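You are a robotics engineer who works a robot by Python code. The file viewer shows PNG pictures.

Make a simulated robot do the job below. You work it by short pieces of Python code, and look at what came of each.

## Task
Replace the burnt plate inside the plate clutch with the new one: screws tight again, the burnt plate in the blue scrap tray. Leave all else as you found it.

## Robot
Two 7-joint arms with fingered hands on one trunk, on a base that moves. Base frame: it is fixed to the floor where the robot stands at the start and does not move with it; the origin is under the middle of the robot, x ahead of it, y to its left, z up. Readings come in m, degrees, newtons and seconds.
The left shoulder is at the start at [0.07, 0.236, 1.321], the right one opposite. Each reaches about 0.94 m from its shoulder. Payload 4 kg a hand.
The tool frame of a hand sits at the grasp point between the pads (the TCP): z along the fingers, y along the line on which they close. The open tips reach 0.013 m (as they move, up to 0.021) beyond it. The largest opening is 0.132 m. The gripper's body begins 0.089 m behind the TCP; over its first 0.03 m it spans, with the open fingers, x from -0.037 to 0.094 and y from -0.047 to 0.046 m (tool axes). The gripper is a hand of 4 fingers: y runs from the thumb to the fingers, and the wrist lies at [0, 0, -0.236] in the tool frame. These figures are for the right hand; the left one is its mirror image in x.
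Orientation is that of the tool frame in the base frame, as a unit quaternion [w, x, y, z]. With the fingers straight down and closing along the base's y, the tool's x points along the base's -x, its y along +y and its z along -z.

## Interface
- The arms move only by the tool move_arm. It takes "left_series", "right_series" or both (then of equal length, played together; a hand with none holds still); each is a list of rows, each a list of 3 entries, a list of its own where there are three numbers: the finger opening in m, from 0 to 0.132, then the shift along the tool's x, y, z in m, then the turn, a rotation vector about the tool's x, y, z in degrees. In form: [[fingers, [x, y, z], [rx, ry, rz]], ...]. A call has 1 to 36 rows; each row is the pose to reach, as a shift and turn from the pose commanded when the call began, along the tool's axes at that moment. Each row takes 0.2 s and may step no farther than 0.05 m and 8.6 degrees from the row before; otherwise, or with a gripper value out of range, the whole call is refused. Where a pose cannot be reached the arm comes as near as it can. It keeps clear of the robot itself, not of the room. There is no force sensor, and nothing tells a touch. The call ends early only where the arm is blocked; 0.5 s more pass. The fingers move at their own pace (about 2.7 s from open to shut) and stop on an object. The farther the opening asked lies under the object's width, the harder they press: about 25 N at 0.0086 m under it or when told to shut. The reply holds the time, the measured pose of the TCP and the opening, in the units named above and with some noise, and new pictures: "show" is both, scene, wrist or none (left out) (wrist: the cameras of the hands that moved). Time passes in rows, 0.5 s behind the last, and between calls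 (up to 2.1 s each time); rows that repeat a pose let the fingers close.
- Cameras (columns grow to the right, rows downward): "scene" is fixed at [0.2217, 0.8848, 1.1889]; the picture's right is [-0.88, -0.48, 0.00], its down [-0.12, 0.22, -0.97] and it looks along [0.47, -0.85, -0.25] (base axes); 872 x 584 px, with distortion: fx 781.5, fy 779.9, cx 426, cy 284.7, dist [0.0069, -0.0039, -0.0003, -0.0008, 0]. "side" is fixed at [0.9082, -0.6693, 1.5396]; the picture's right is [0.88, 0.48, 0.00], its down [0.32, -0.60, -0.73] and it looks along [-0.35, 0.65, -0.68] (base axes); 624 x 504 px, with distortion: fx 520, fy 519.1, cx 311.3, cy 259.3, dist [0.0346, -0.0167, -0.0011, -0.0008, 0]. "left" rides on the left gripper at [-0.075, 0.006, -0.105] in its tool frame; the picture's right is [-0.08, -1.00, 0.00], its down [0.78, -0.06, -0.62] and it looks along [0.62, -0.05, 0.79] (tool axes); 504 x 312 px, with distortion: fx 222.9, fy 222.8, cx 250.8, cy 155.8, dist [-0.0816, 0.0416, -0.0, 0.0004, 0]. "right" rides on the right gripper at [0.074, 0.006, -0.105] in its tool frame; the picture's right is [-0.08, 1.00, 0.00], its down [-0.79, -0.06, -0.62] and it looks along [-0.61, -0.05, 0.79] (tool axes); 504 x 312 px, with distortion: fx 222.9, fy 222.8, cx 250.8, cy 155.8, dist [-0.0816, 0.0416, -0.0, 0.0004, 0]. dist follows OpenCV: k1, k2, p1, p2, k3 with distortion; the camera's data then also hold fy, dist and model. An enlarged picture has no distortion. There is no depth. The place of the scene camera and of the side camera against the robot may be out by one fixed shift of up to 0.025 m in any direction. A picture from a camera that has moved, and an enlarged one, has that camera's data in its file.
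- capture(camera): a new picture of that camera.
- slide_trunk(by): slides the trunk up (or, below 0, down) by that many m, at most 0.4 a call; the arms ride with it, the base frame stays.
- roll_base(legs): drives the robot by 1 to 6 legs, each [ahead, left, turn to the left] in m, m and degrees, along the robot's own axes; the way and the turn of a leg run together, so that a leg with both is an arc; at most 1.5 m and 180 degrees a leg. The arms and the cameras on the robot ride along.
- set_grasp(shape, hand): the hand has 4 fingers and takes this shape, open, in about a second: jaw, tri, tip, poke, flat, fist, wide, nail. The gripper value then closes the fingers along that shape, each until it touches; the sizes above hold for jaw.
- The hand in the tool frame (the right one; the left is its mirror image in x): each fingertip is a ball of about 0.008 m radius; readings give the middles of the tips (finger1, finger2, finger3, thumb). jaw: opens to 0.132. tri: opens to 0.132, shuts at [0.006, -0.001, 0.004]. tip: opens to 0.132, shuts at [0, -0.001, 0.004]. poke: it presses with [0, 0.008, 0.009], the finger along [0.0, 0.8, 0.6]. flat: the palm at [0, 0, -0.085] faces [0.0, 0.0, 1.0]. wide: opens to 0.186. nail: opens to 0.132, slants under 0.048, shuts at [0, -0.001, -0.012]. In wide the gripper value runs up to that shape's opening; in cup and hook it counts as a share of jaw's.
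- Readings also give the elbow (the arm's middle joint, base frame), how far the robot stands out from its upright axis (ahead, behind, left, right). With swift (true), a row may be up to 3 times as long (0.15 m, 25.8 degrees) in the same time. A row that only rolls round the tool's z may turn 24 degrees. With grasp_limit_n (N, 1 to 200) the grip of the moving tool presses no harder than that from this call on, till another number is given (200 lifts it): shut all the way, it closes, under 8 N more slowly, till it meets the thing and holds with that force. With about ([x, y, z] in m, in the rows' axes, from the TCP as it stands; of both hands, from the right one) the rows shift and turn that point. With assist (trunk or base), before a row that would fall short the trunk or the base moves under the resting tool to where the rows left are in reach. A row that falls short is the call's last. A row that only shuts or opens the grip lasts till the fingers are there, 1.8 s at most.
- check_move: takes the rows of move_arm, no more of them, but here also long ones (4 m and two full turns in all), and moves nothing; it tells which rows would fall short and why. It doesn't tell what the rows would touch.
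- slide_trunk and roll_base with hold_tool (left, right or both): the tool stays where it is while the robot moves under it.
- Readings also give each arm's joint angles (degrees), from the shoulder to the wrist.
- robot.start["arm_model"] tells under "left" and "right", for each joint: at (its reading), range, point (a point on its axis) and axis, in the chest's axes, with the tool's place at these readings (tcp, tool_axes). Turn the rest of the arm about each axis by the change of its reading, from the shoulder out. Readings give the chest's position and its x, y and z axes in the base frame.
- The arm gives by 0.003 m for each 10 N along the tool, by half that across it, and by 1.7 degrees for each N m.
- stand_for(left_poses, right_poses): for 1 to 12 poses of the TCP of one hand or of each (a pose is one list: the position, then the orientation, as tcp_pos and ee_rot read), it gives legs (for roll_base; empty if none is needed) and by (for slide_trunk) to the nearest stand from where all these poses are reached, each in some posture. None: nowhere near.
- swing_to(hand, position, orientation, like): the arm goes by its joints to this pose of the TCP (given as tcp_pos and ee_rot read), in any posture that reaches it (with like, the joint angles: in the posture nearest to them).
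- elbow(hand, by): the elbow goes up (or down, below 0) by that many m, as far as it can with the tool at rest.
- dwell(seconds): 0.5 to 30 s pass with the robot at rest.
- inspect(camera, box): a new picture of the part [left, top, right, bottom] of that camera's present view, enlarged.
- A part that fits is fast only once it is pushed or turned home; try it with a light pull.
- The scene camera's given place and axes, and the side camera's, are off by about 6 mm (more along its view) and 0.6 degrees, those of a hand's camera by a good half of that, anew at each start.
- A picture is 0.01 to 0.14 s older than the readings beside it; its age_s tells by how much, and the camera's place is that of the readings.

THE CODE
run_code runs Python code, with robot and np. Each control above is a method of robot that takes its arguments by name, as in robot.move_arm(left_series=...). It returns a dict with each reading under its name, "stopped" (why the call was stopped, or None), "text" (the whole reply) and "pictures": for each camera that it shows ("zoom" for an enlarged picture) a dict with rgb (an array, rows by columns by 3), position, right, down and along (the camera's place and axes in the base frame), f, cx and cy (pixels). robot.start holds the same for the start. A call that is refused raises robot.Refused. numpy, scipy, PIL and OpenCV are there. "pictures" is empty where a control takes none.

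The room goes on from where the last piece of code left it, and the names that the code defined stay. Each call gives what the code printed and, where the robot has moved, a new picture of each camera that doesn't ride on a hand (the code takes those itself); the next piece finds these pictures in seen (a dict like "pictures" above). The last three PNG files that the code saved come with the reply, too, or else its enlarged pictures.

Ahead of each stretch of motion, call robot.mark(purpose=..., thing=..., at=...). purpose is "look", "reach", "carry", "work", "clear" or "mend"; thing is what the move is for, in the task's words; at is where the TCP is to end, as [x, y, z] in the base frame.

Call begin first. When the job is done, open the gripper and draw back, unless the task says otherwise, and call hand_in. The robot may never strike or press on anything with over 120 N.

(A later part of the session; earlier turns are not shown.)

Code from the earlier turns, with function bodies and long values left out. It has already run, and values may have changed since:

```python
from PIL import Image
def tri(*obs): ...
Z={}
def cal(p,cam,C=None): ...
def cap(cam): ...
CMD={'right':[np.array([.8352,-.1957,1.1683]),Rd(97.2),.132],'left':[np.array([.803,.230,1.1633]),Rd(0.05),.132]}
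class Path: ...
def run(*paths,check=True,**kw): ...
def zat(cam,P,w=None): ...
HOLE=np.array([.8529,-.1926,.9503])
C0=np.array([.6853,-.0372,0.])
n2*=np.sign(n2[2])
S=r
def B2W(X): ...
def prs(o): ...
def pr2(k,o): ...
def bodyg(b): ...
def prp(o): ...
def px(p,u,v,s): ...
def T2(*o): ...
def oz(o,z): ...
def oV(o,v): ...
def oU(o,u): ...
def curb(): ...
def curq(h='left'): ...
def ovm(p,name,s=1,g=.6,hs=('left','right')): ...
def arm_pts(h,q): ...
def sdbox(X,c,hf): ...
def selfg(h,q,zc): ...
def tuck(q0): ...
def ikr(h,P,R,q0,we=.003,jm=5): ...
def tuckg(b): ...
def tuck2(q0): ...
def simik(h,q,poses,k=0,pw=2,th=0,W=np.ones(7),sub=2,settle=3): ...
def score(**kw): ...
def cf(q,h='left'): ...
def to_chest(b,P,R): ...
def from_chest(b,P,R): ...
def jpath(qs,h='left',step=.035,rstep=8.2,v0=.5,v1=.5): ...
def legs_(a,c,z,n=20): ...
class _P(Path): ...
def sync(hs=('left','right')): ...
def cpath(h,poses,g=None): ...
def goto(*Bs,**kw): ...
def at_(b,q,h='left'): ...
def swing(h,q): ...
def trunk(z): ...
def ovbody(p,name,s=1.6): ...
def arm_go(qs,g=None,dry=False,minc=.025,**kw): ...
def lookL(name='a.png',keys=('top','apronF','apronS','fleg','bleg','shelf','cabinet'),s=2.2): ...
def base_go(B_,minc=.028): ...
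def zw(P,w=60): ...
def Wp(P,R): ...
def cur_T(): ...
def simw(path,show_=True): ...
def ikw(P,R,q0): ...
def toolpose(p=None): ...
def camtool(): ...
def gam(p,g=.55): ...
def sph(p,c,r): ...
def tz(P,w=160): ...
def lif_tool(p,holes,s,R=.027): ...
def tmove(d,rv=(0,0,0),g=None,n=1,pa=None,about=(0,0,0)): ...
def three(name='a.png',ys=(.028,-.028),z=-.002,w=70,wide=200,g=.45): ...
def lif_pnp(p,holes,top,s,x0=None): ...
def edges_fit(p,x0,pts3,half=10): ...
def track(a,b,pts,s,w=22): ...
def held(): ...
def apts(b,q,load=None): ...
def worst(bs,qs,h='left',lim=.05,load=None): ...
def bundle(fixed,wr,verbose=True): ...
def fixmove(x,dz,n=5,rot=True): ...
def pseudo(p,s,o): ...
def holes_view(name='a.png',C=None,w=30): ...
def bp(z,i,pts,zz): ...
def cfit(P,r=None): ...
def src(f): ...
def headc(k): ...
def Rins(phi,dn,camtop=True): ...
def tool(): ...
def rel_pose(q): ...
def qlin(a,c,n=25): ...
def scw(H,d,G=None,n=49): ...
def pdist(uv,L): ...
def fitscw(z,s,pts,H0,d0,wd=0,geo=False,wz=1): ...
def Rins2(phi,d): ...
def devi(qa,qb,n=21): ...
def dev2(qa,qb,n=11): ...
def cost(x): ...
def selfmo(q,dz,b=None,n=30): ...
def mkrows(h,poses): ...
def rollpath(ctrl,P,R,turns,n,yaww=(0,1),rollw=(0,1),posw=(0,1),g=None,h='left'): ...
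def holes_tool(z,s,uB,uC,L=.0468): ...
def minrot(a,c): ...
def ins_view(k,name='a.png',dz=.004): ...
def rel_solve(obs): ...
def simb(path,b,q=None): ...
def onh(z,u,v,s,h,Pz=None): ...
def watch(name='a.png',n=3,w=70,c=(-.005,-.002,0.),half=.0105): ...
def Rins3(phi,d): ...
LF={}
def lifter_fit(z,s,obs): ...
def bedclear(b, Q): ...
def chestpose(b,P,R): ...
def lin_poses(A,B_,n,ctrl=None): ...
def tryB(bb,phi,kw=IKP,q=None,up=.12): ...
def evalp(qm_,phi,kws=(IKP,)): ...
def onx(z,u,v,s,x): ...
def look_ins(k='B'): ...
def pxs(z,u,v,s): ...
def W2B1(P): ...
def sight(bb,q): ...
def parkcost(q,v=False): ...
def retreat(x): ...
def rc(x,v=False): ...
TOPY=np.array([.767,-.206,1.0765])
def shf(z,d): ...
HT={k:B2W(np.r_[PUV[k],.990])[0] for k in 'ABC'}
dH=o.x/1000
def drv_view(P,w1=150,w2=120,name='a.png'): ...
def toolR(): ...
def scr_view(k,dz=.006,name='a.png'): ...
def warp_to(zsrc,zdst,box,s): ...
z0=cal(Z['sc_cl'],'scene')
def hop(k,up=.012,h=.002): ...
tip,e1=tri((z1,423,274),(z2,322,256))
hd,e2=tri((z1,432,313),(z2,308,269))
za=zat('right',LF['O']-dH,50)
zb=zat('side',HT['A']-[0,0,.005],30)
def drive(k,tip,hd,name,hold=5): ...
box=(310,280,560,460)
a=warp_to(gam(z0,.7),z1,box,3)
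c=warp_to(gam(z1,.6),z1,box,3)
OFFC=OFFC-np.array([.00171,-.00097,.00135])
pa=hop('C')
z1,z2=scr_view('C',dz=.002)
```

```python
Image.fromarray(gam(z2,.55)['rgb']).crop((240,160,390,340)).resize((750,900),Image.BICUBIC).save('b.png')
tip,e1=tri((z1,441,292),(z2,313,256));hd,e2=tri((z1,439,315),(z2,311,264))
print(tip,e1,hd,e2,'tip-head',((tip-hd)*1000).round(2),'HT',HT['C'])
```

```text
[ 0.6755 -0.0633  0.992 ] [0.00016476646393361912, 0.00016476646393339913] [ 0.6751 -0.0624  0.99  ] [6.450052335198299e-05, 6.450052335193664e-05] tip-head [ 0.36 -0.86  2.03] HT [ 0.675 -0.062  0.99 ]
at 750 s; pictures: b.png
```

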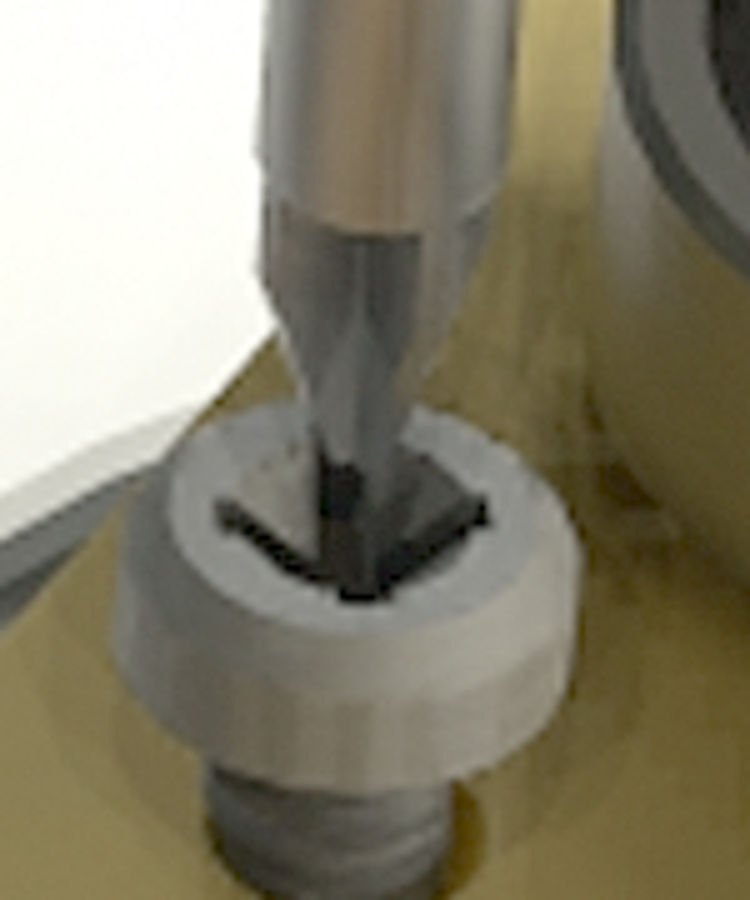

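```python
tip,e1=tri((z1,441,292),(z2,311.5,252.5));print(((tip-hd)*1000).round(2))
CT=CMD['right'][0]-tip
SEAT_C=drive('C',tip,hd,'front right clutch screw')
z1,z2=scr_view('C',dz=.002)
box=(315,285,565,465)
a=warp_to(gam(z0,.7),z1,box,3);c=warp_to(gam(z1,.6),z1,box,3)
Image.fromarray(np.hstack([a,c])).save('b.png')
```

```text
[ 0.05 -0.42  2.12]
t 754.0 stopped None
right [ 0.6733 -0.0603  1.1314] yaw 97.4 z [ 0.0026  0.003  -1.    ] gap 0.0374 [127, 20, -114, 111, -68, 29, -7]
 rows 22 reading-cmd mm [-0.5  1.7  5.2]
0.0374
at 754 s; pictures: scene, side, a.png, b.png
```

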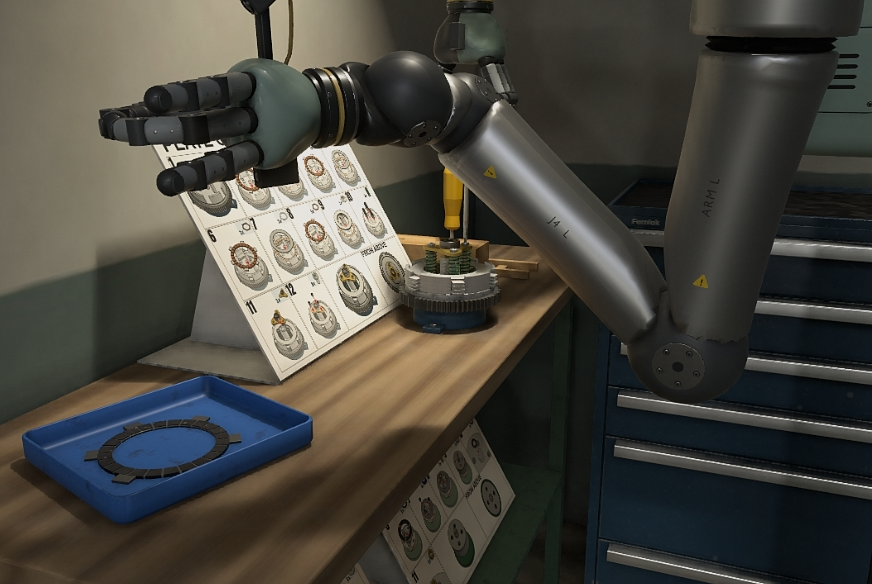

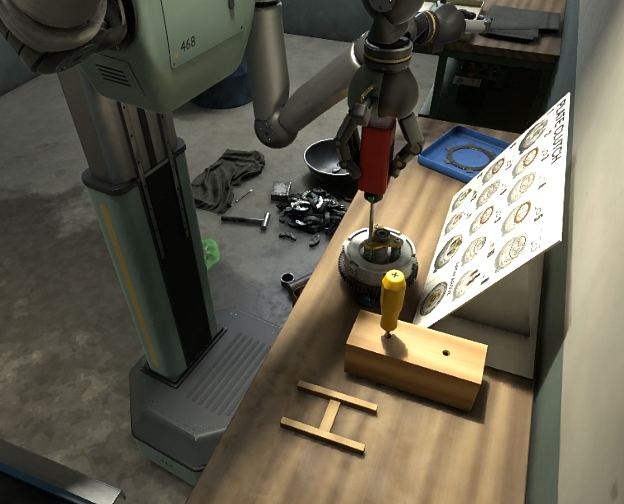

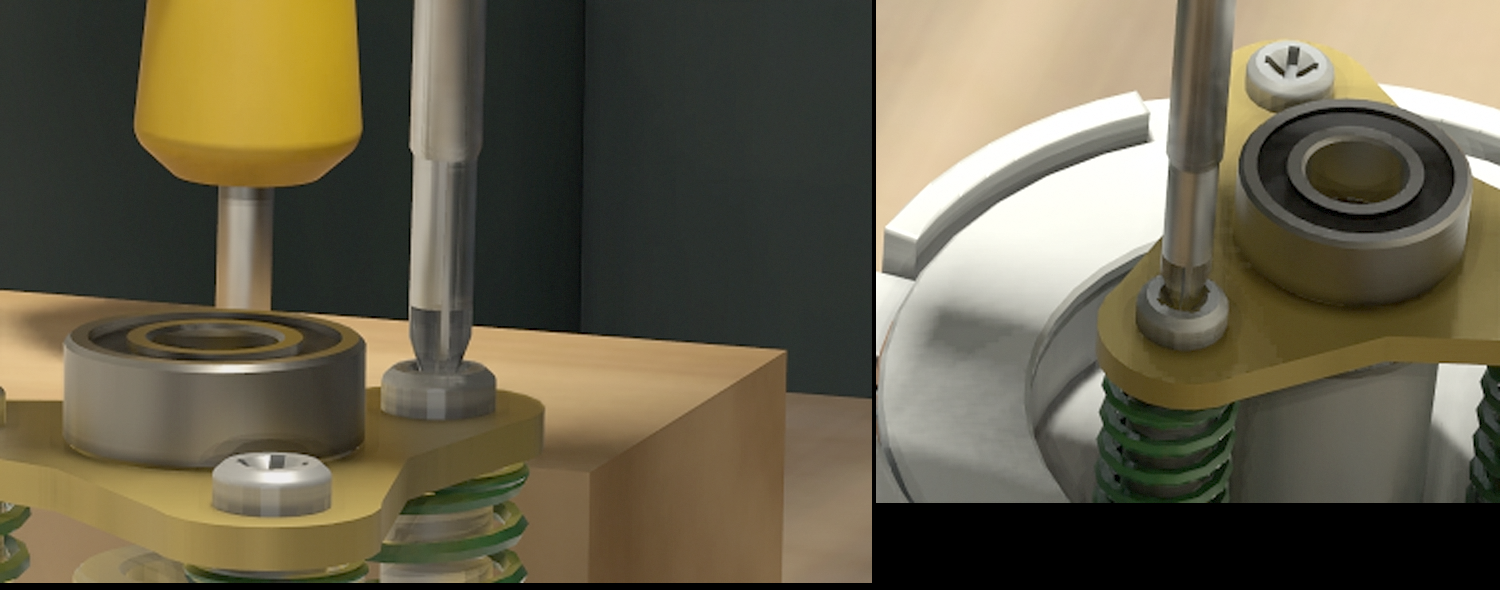

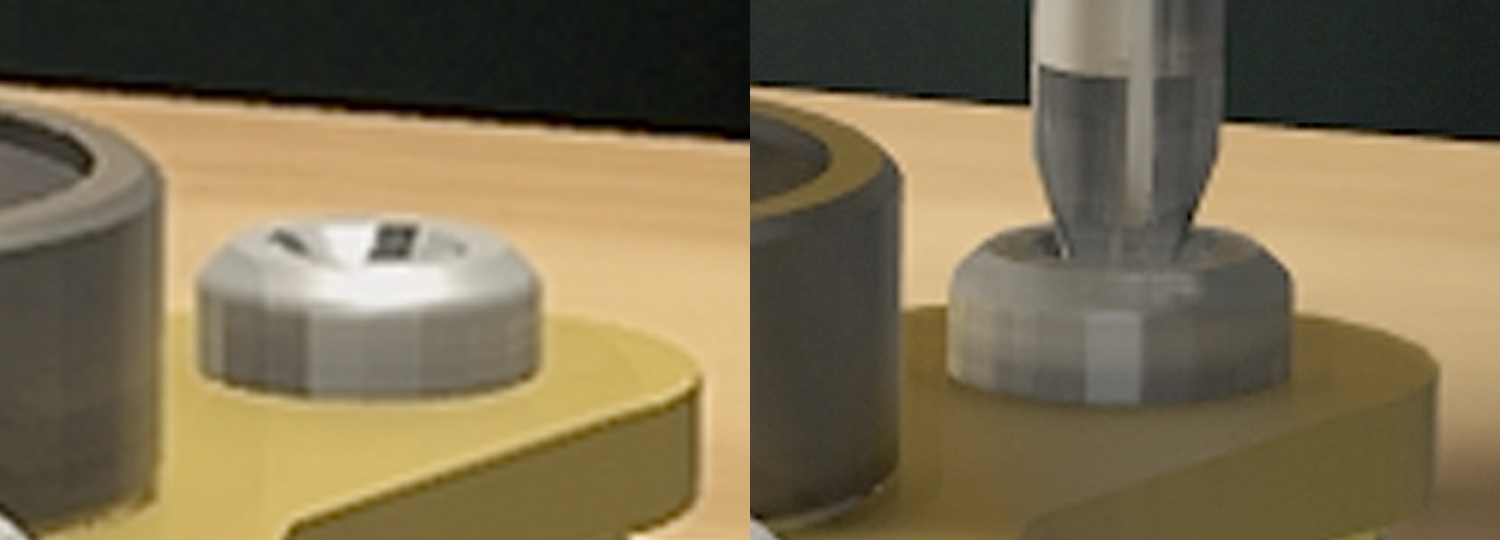

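```python
print(CT)
P0=CMD['right'][0].copy();E=HOLE+CT+[0,0,.008];zt=.990+CT[2]
pa=Path('right').to(P0+[0,0,.005],n=1).to(np.r_[P0[:2],zt-.004],n=1).to(np.r_[P0[:2],zt+.006],n=1)
pa.curve([np.r_[P0[:2],zt+.04],B2W(np.array([.775,-.205,zt+.035]))[0],np.r_[E[:2],zt+.035],np.r_[E[:2],zt+.02]],E,step=.028,v0=.6,v1=.3)
T=np.array([W2B1(e[0]-CT) for e in pa.p]);print(T.round(3))
post=[(0.754+(t[2]-.881)*.599-t[0]) for t in T if t[1]>-.26];print('poster gap',np.round(post,3),'yellow',np.linalg.norm(T[:,:2]-W2B1(TOPY)[:2],axis=1).min())
assert min(post)>.025
robot.mark(purpose='carry',thing='red power screwdriver',at=[float(v) for v in HOLE+CT-[0,0,.064]])
run(pa)
z1=zat('scene',HOLE+[0,0,.008],60);z2=zat('side',HOLE+[0,0,.008],50)
im=Image.new('RGB',(1500,590));im.paste(Image.fromarray(gam(z1,.65)['rgb']),(0,0));im.paste(Image.fromarray(gam(z2,.65)['rgb']),(876,0));im.save('a.png')
```

```text
[-0.0014  0.0004  0.1522]
[[ 0.662 -0.146  0.979]
 [ 0.662 -0.146  0.986]
 [ 0.662 -0.146  0.996]
 [ 0.669 -0.15   1.008]
 [ 0.684 -0.159  1.015]
 [ 0.701 -0.172  1.019]
 [ 0.72  -0.186  1.021]
 [ 0.74  -0.203  1.022]
 [ 0.759 -0.221  1.022]
 [ 0.778 -0.24   1.02 ]
 [ 0.795 -0.259  1.017]
 [ 0.809 -0.277  1.01 ]
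 [ 0.819 -0.291  0.998]
 [ 0.822 -0.296  0.981]
 [ 0.822 -0.297  0.967]
 [ 0.822 -0.297  0.958]]
poster gap [0.151 0.155 0.161 0.161 0.15  0.135 0.118 0.099 0.079 0.06  0.041] yellow 0.07184228117647684
t 757.9 stopped None
right [ 0.8512 -0.1921  1.1086] yaw 96.9 z [-0.0013 -0.0015 -1.    ] gap 0.0366 [120, 18, -131, 73, -69, 36, -46]
 rows 16 reading-cmd mm [-0.3  0.1 -1.9]
at 758 s; pictures: scene, side, a.png
```

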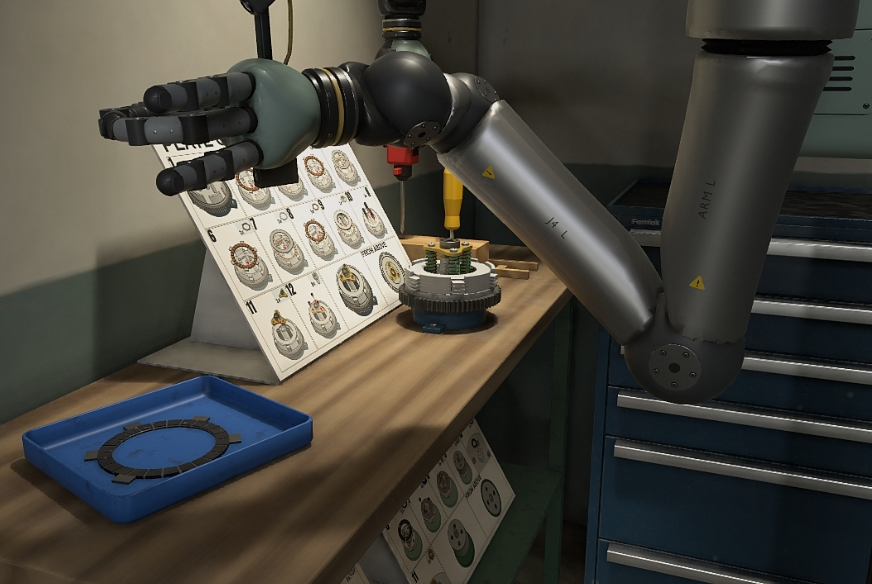

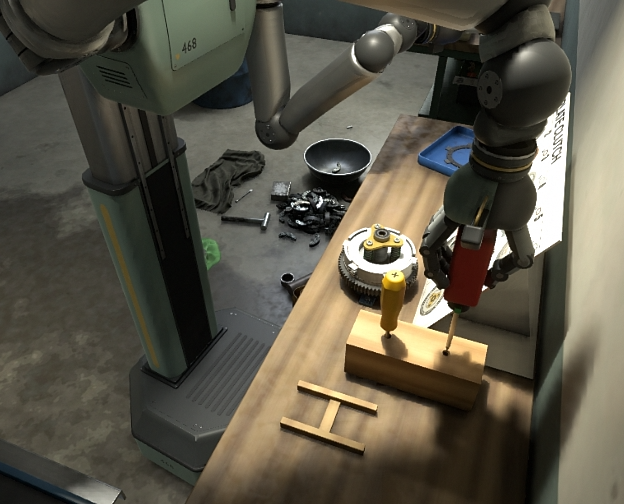

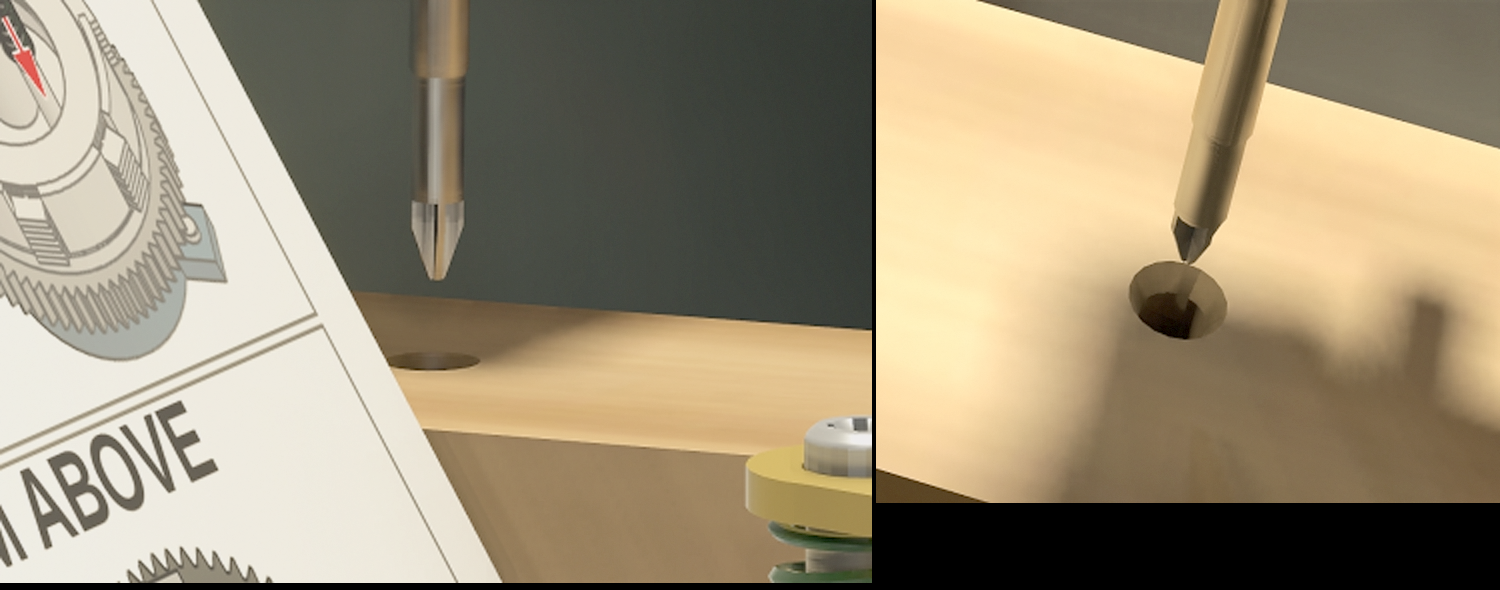

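```python
tip,e1=tri((z1,437,279),(z2,311,262));ho,e2=tri((z1,433,361),(z2,302,299.5))
print(tip,e1,ho,e2,'tip-hole',((tip-ho)*1000).round(2))
y1,y2=drv_view(HOLE+[0,0,.06],150,130,'b.png')
```

```text
[ 0.853  -0.1942  0.959 ] [0.0001194477309063268, 0.0001194477309065183] [ 0.8529 -0.1925  0.95  ] [9.31737201008475e-05, 9.317372010091947e-05] tip-hole [ 0.17 -1.66  8.97]
at 758 s; pictures: b.png
```

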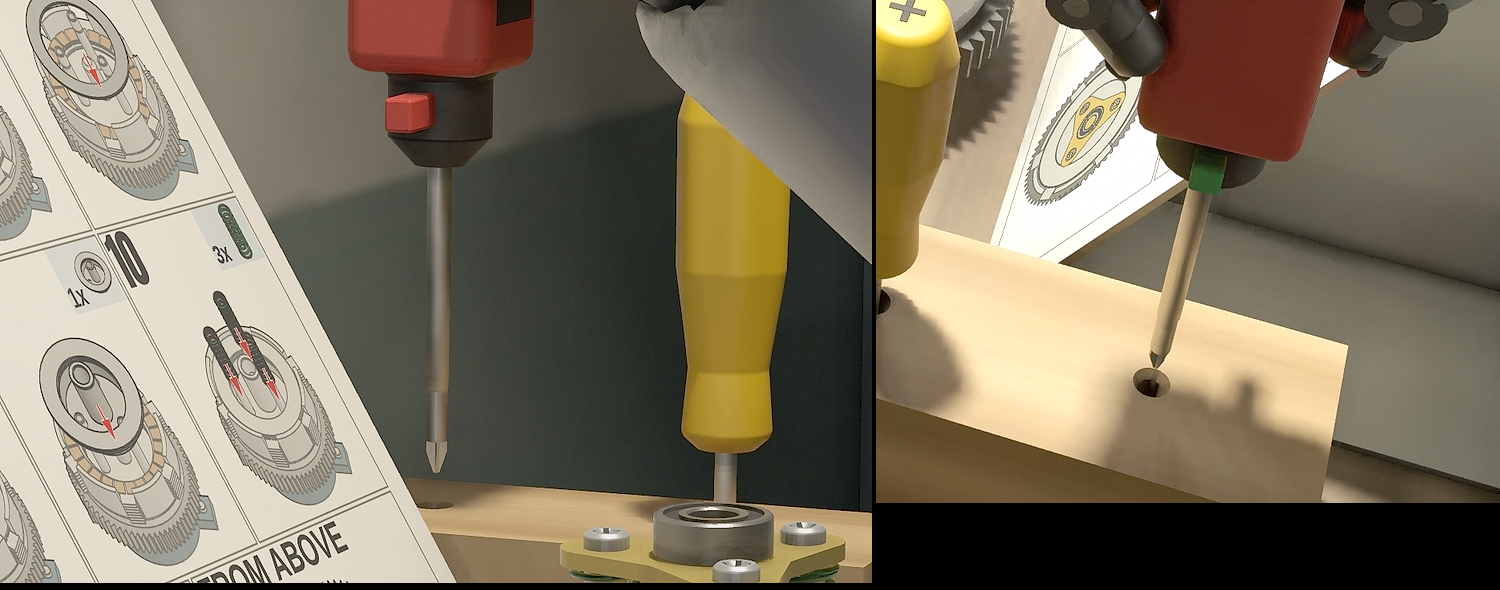

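```python
P0=CMD['right'][0].copy();d=np.r_[(ho-tip)[:2],0];D=tip[2]-.8863
pa=Path('right')
for dz,f in [(.004,0),(.012,0),(.026,.2),(.044,.5),(.059,.8),(.068,1),(D-.0002,1)]: pa.to(P0+d+np.array([.0008,.0003,0])*f-[0,0,dz],n=1)
run(pa)
y1,y2=drv_view(np.r_[HOLE[:2],1.02],150,130,'a.png');print(S['right_finger_gap'])
```

```text
t 759.7 stopped None
right [ 0.8528 -0.1907  1.0372] yaw 96.9 z [-0.0013 -0.0015 -1.    ] gap 0.0367 [112, 20, -128, 73, -67, 28, -45]
 rows 7 reading-cmd mm [ 0.6 -0.5 -0.8]
0.0367
at 760 s; pictures: scene, side, a.png
```

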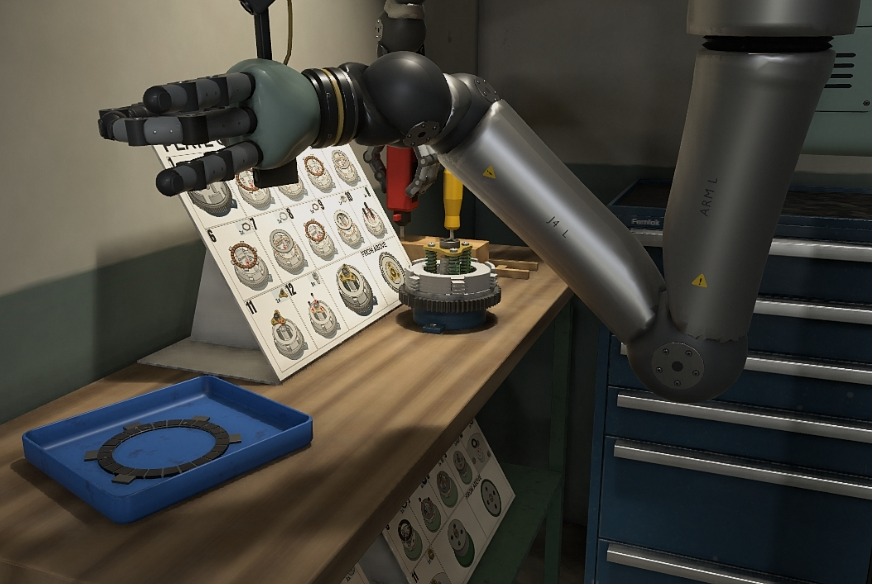

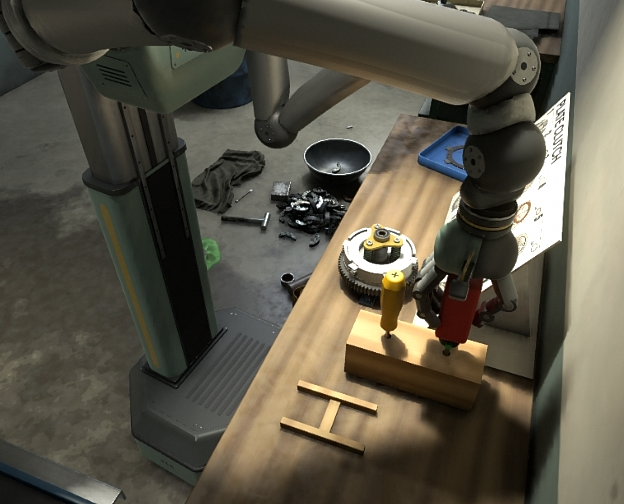

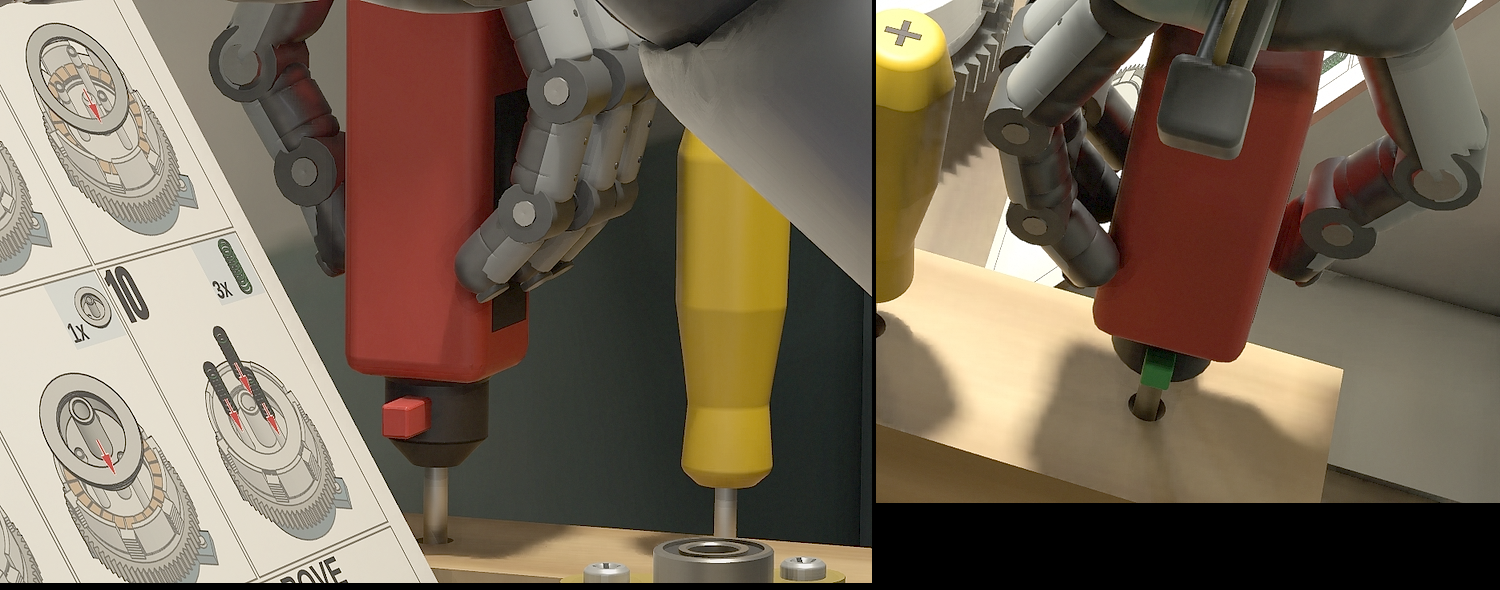

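```python
P0=CMD['right'][0].copy();E=np.array([.64,-.30,1.20])
robot.mark(purpose='clear',thing='red power screwdriver',at=[float(v) for v in E])
run(Path('right').grip(.064,1),check=False)
pa=Path('right')
for dz in [.008,.026,.05,.075,.098]: pa.to(P0+[0,0,dz],n=1)
pa.curve([P0+[0,0,.165]],E,g=.132,step=.04,v0=.7,v1=.3)
pl=Path('left').grip(.1,len(pa.p))
run(pa,pl)
y1,y2=drv_view(np.r_[HOLE[:2],1.02],150,130,'a.png')
```

```text
t 761.0 stopped None
right [ 0.8517 -0.191   1.0376] yaw 96.9 z [-0.0013 -0.0015 -1.    ] gap 0.063 [112, 20, -128, 73, -67, 28, -45]
 rows 1 reading-cmd mm [-0.5 -0.8 -0.4]
t 764.9 stopped None
right [ 0.6388 -0.2992  1.1993] yaw 96.9 z [-0.0013 -0.0015 -1.    ] gap 0.1312 [152, 51, -132, 121, -81, 35, -38]
left [0.6539 0.5278 1.1662] yaw 62.7 z [ 0.4598  0.8854 -0.0683] gap 0.0989 [3, -5, 4, 137, 68, -23, 44]
 rows 14 reading-cmd mm [-1.2  0.8 -0.7]
 rows 14 reading-cmd mm [-2.   0.3  0. ]
at 765 s; pictures: scene, side, a.png
```

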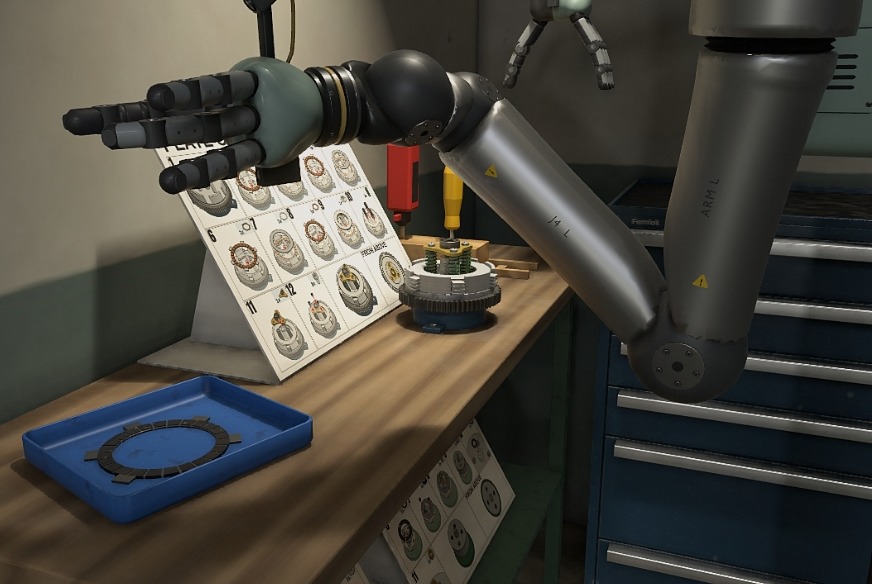

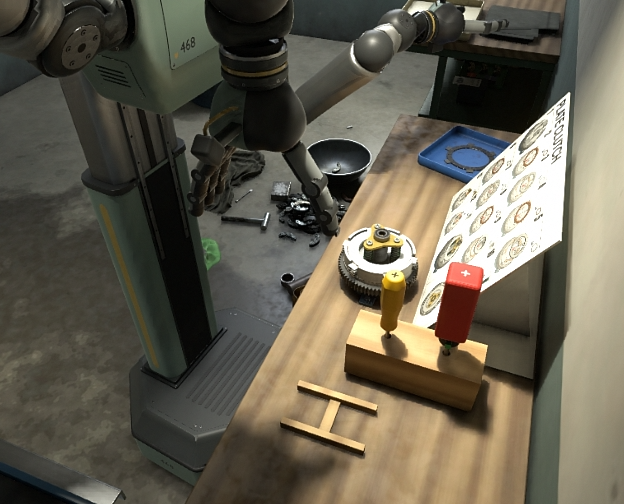

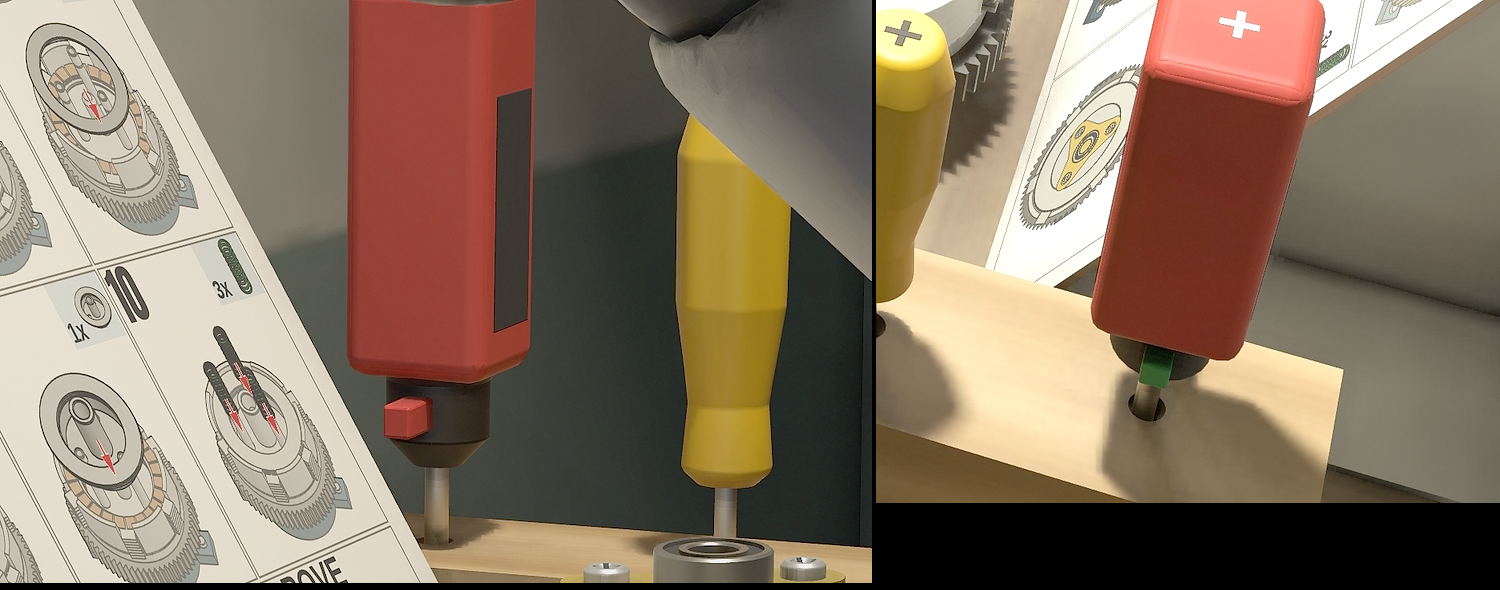

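```python
z0=cal(Z['sc_cl'],'scene');s0=cal(Z['sd_cl'],'side')
z1=zat('scene',np.r_[C0[:2],.945],120);z2=zat('side',np.r_[C0[:2],.95],95)
a=warp_to(gam(z0,.8),z1,(60,0,810,584),1);c=warp_to(gam(z1,.8),z1,(60,0,810,584),1)
Image.fromarray(np.hstack([a,c])).save('a.png')
a=warp_to(s0,z2,(0,0,624,504),1);Image.fromarray(np.hstack([a,z2['rgb']])).save('b.png')
n1=cap('scene');n2=cap('side')
im=Image.new('RGB',(1500,1170));im.paste(Image.fromarray(Z['sc0']['rgb']),(0,0));im.paste(Image.fromarray(Z['sd0']['rgb']),(876,0));im.paste(Image.fromarray(n1['rgb']),(0,586));im.paste(Image.fromarray(n2['rgb']),(876,586));im.save('c.png')
```

```text
Traceback (most recent call last):
  File "code459", line 5, in <module>
    a=warp_to(s0,z2,(0,0,624,504),1);Image.fromarray(np.hstack([a,z2['rgb']])).save('b.png')
                                                     ~~~~~~~~~^^^^^^^^^^^^^^^
ValueError: all the input array dimensions except for the concatenation axis must match exactly, but along dimension 0, the array at index 0 has size 504 and the array at index 1 has size 503
at 765 s; pictures: a.png
```

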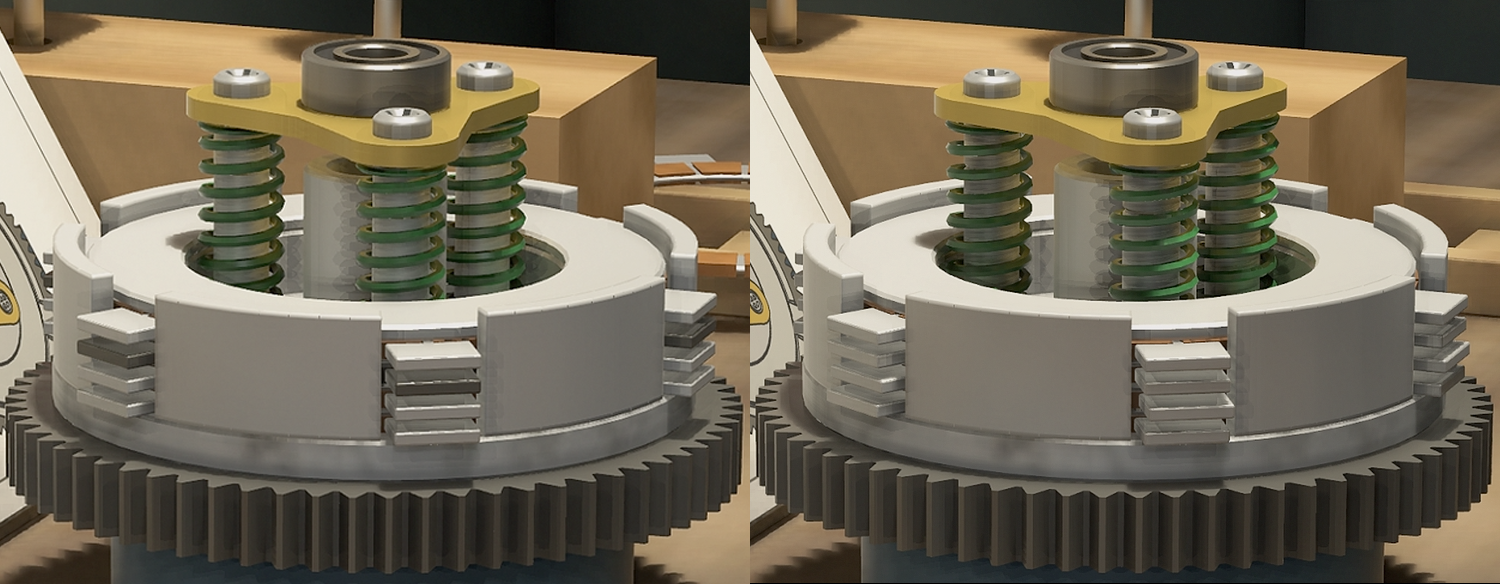

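```python
H_,W_=z2['rgb'].shape[:2]
a=warp_to(s0,z2,(0,0,W_,H_),1);Image.fromarray(np.hstack([a,z2['rgb']])).save('b.png')
n1=cap('scene');n2=cap('side')
im=Image.new('RGB',(1500,1170));im.paste(Image.fromarray(Z['sc0']['rgb']),(0,0));im.paste(Image.fromarray(Z['sd0']['rgb']),(876,0));im.paste(Image.fromarray(n1['rgb']),(0,586));im.paste(Image.fromarray(n2['rgb']),(876,586));im.save('c.png')
p0=cal(Z['sc_pin'],'scene');p1=zat('scene',np.r_[HOLE[:2],.99],70)
a=warp_to(gam(p0,.7),p1,(60,0,810,p1['rgb'].shape[0]),1);c=warp_to(gam(p1,.7),p1,(60,0,810,p1['rgb'].shape[0]),1);Image.fromarray(np.hstack([a,c])).save('a.png')
```

```text
at 765 s; pictures: b.png, c.png, a.png
```

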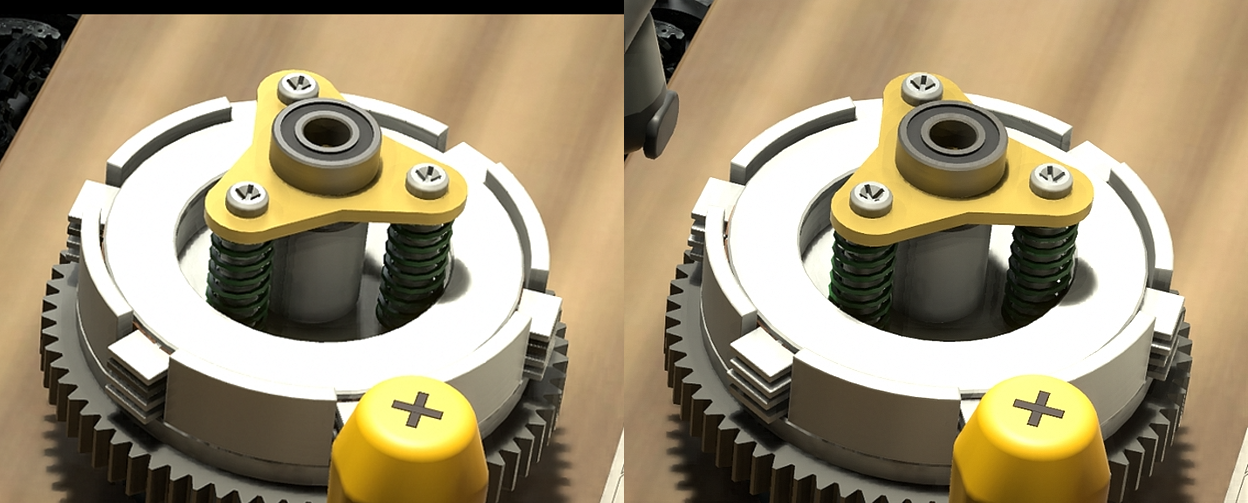

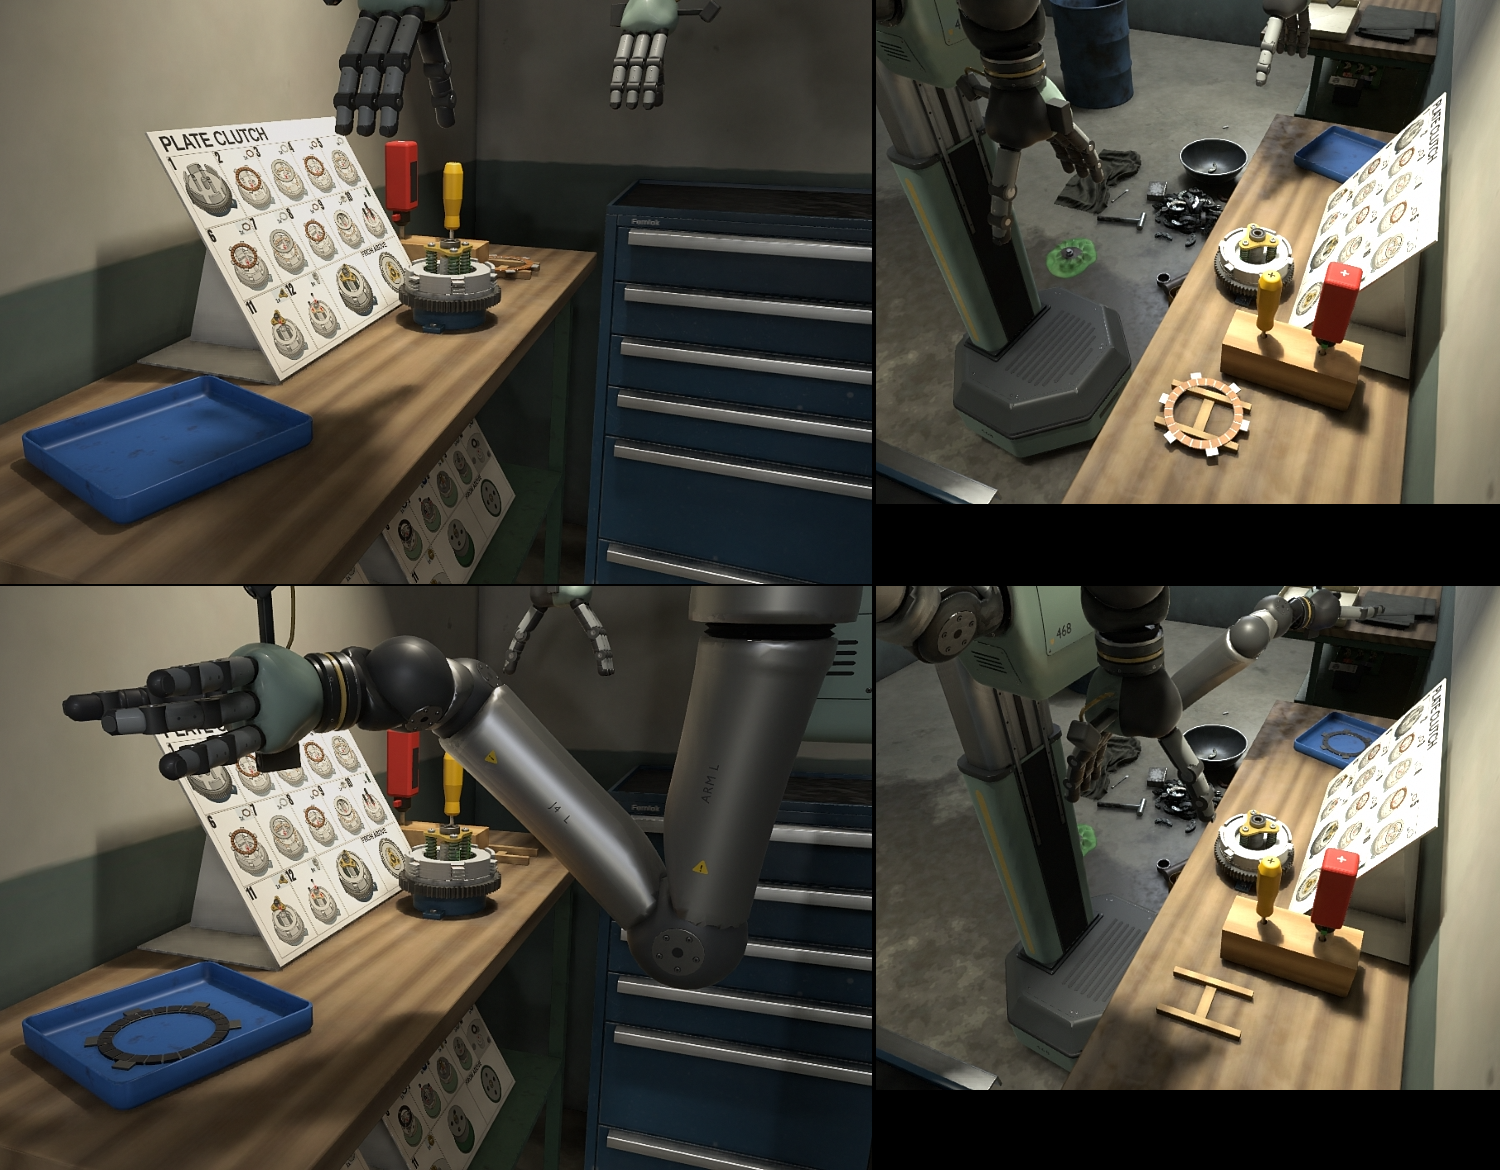

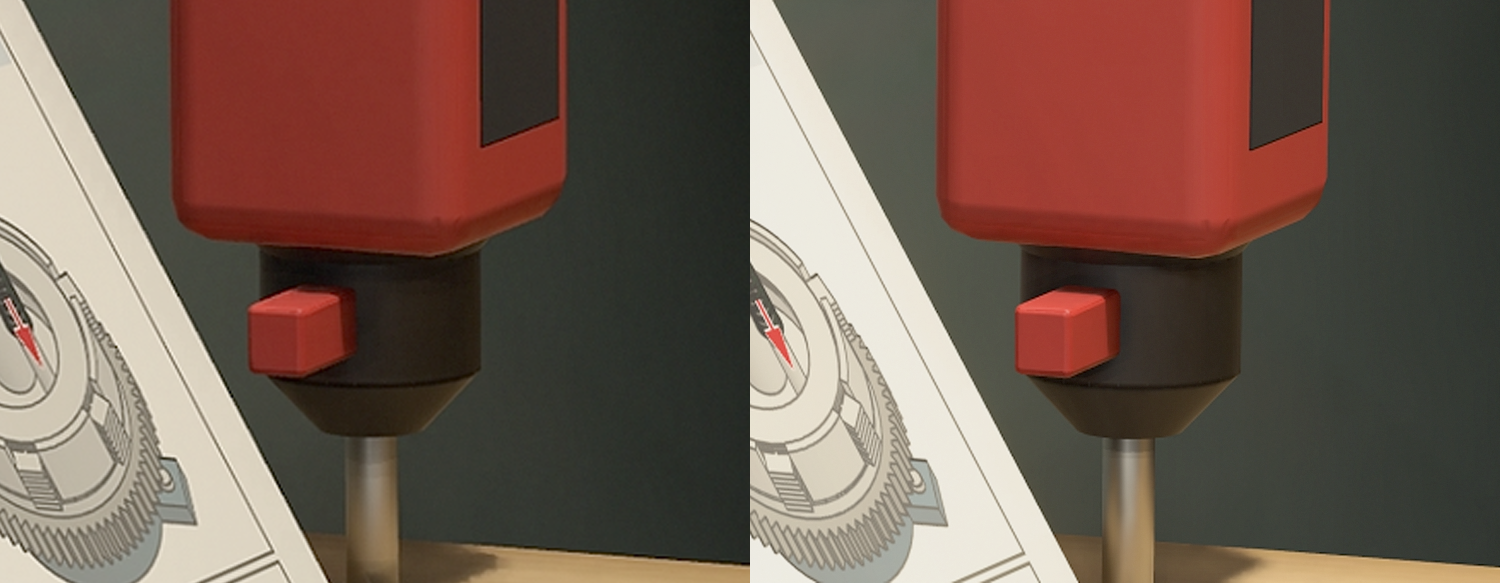

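Request:
hand_in()

```text
Handed in.
```

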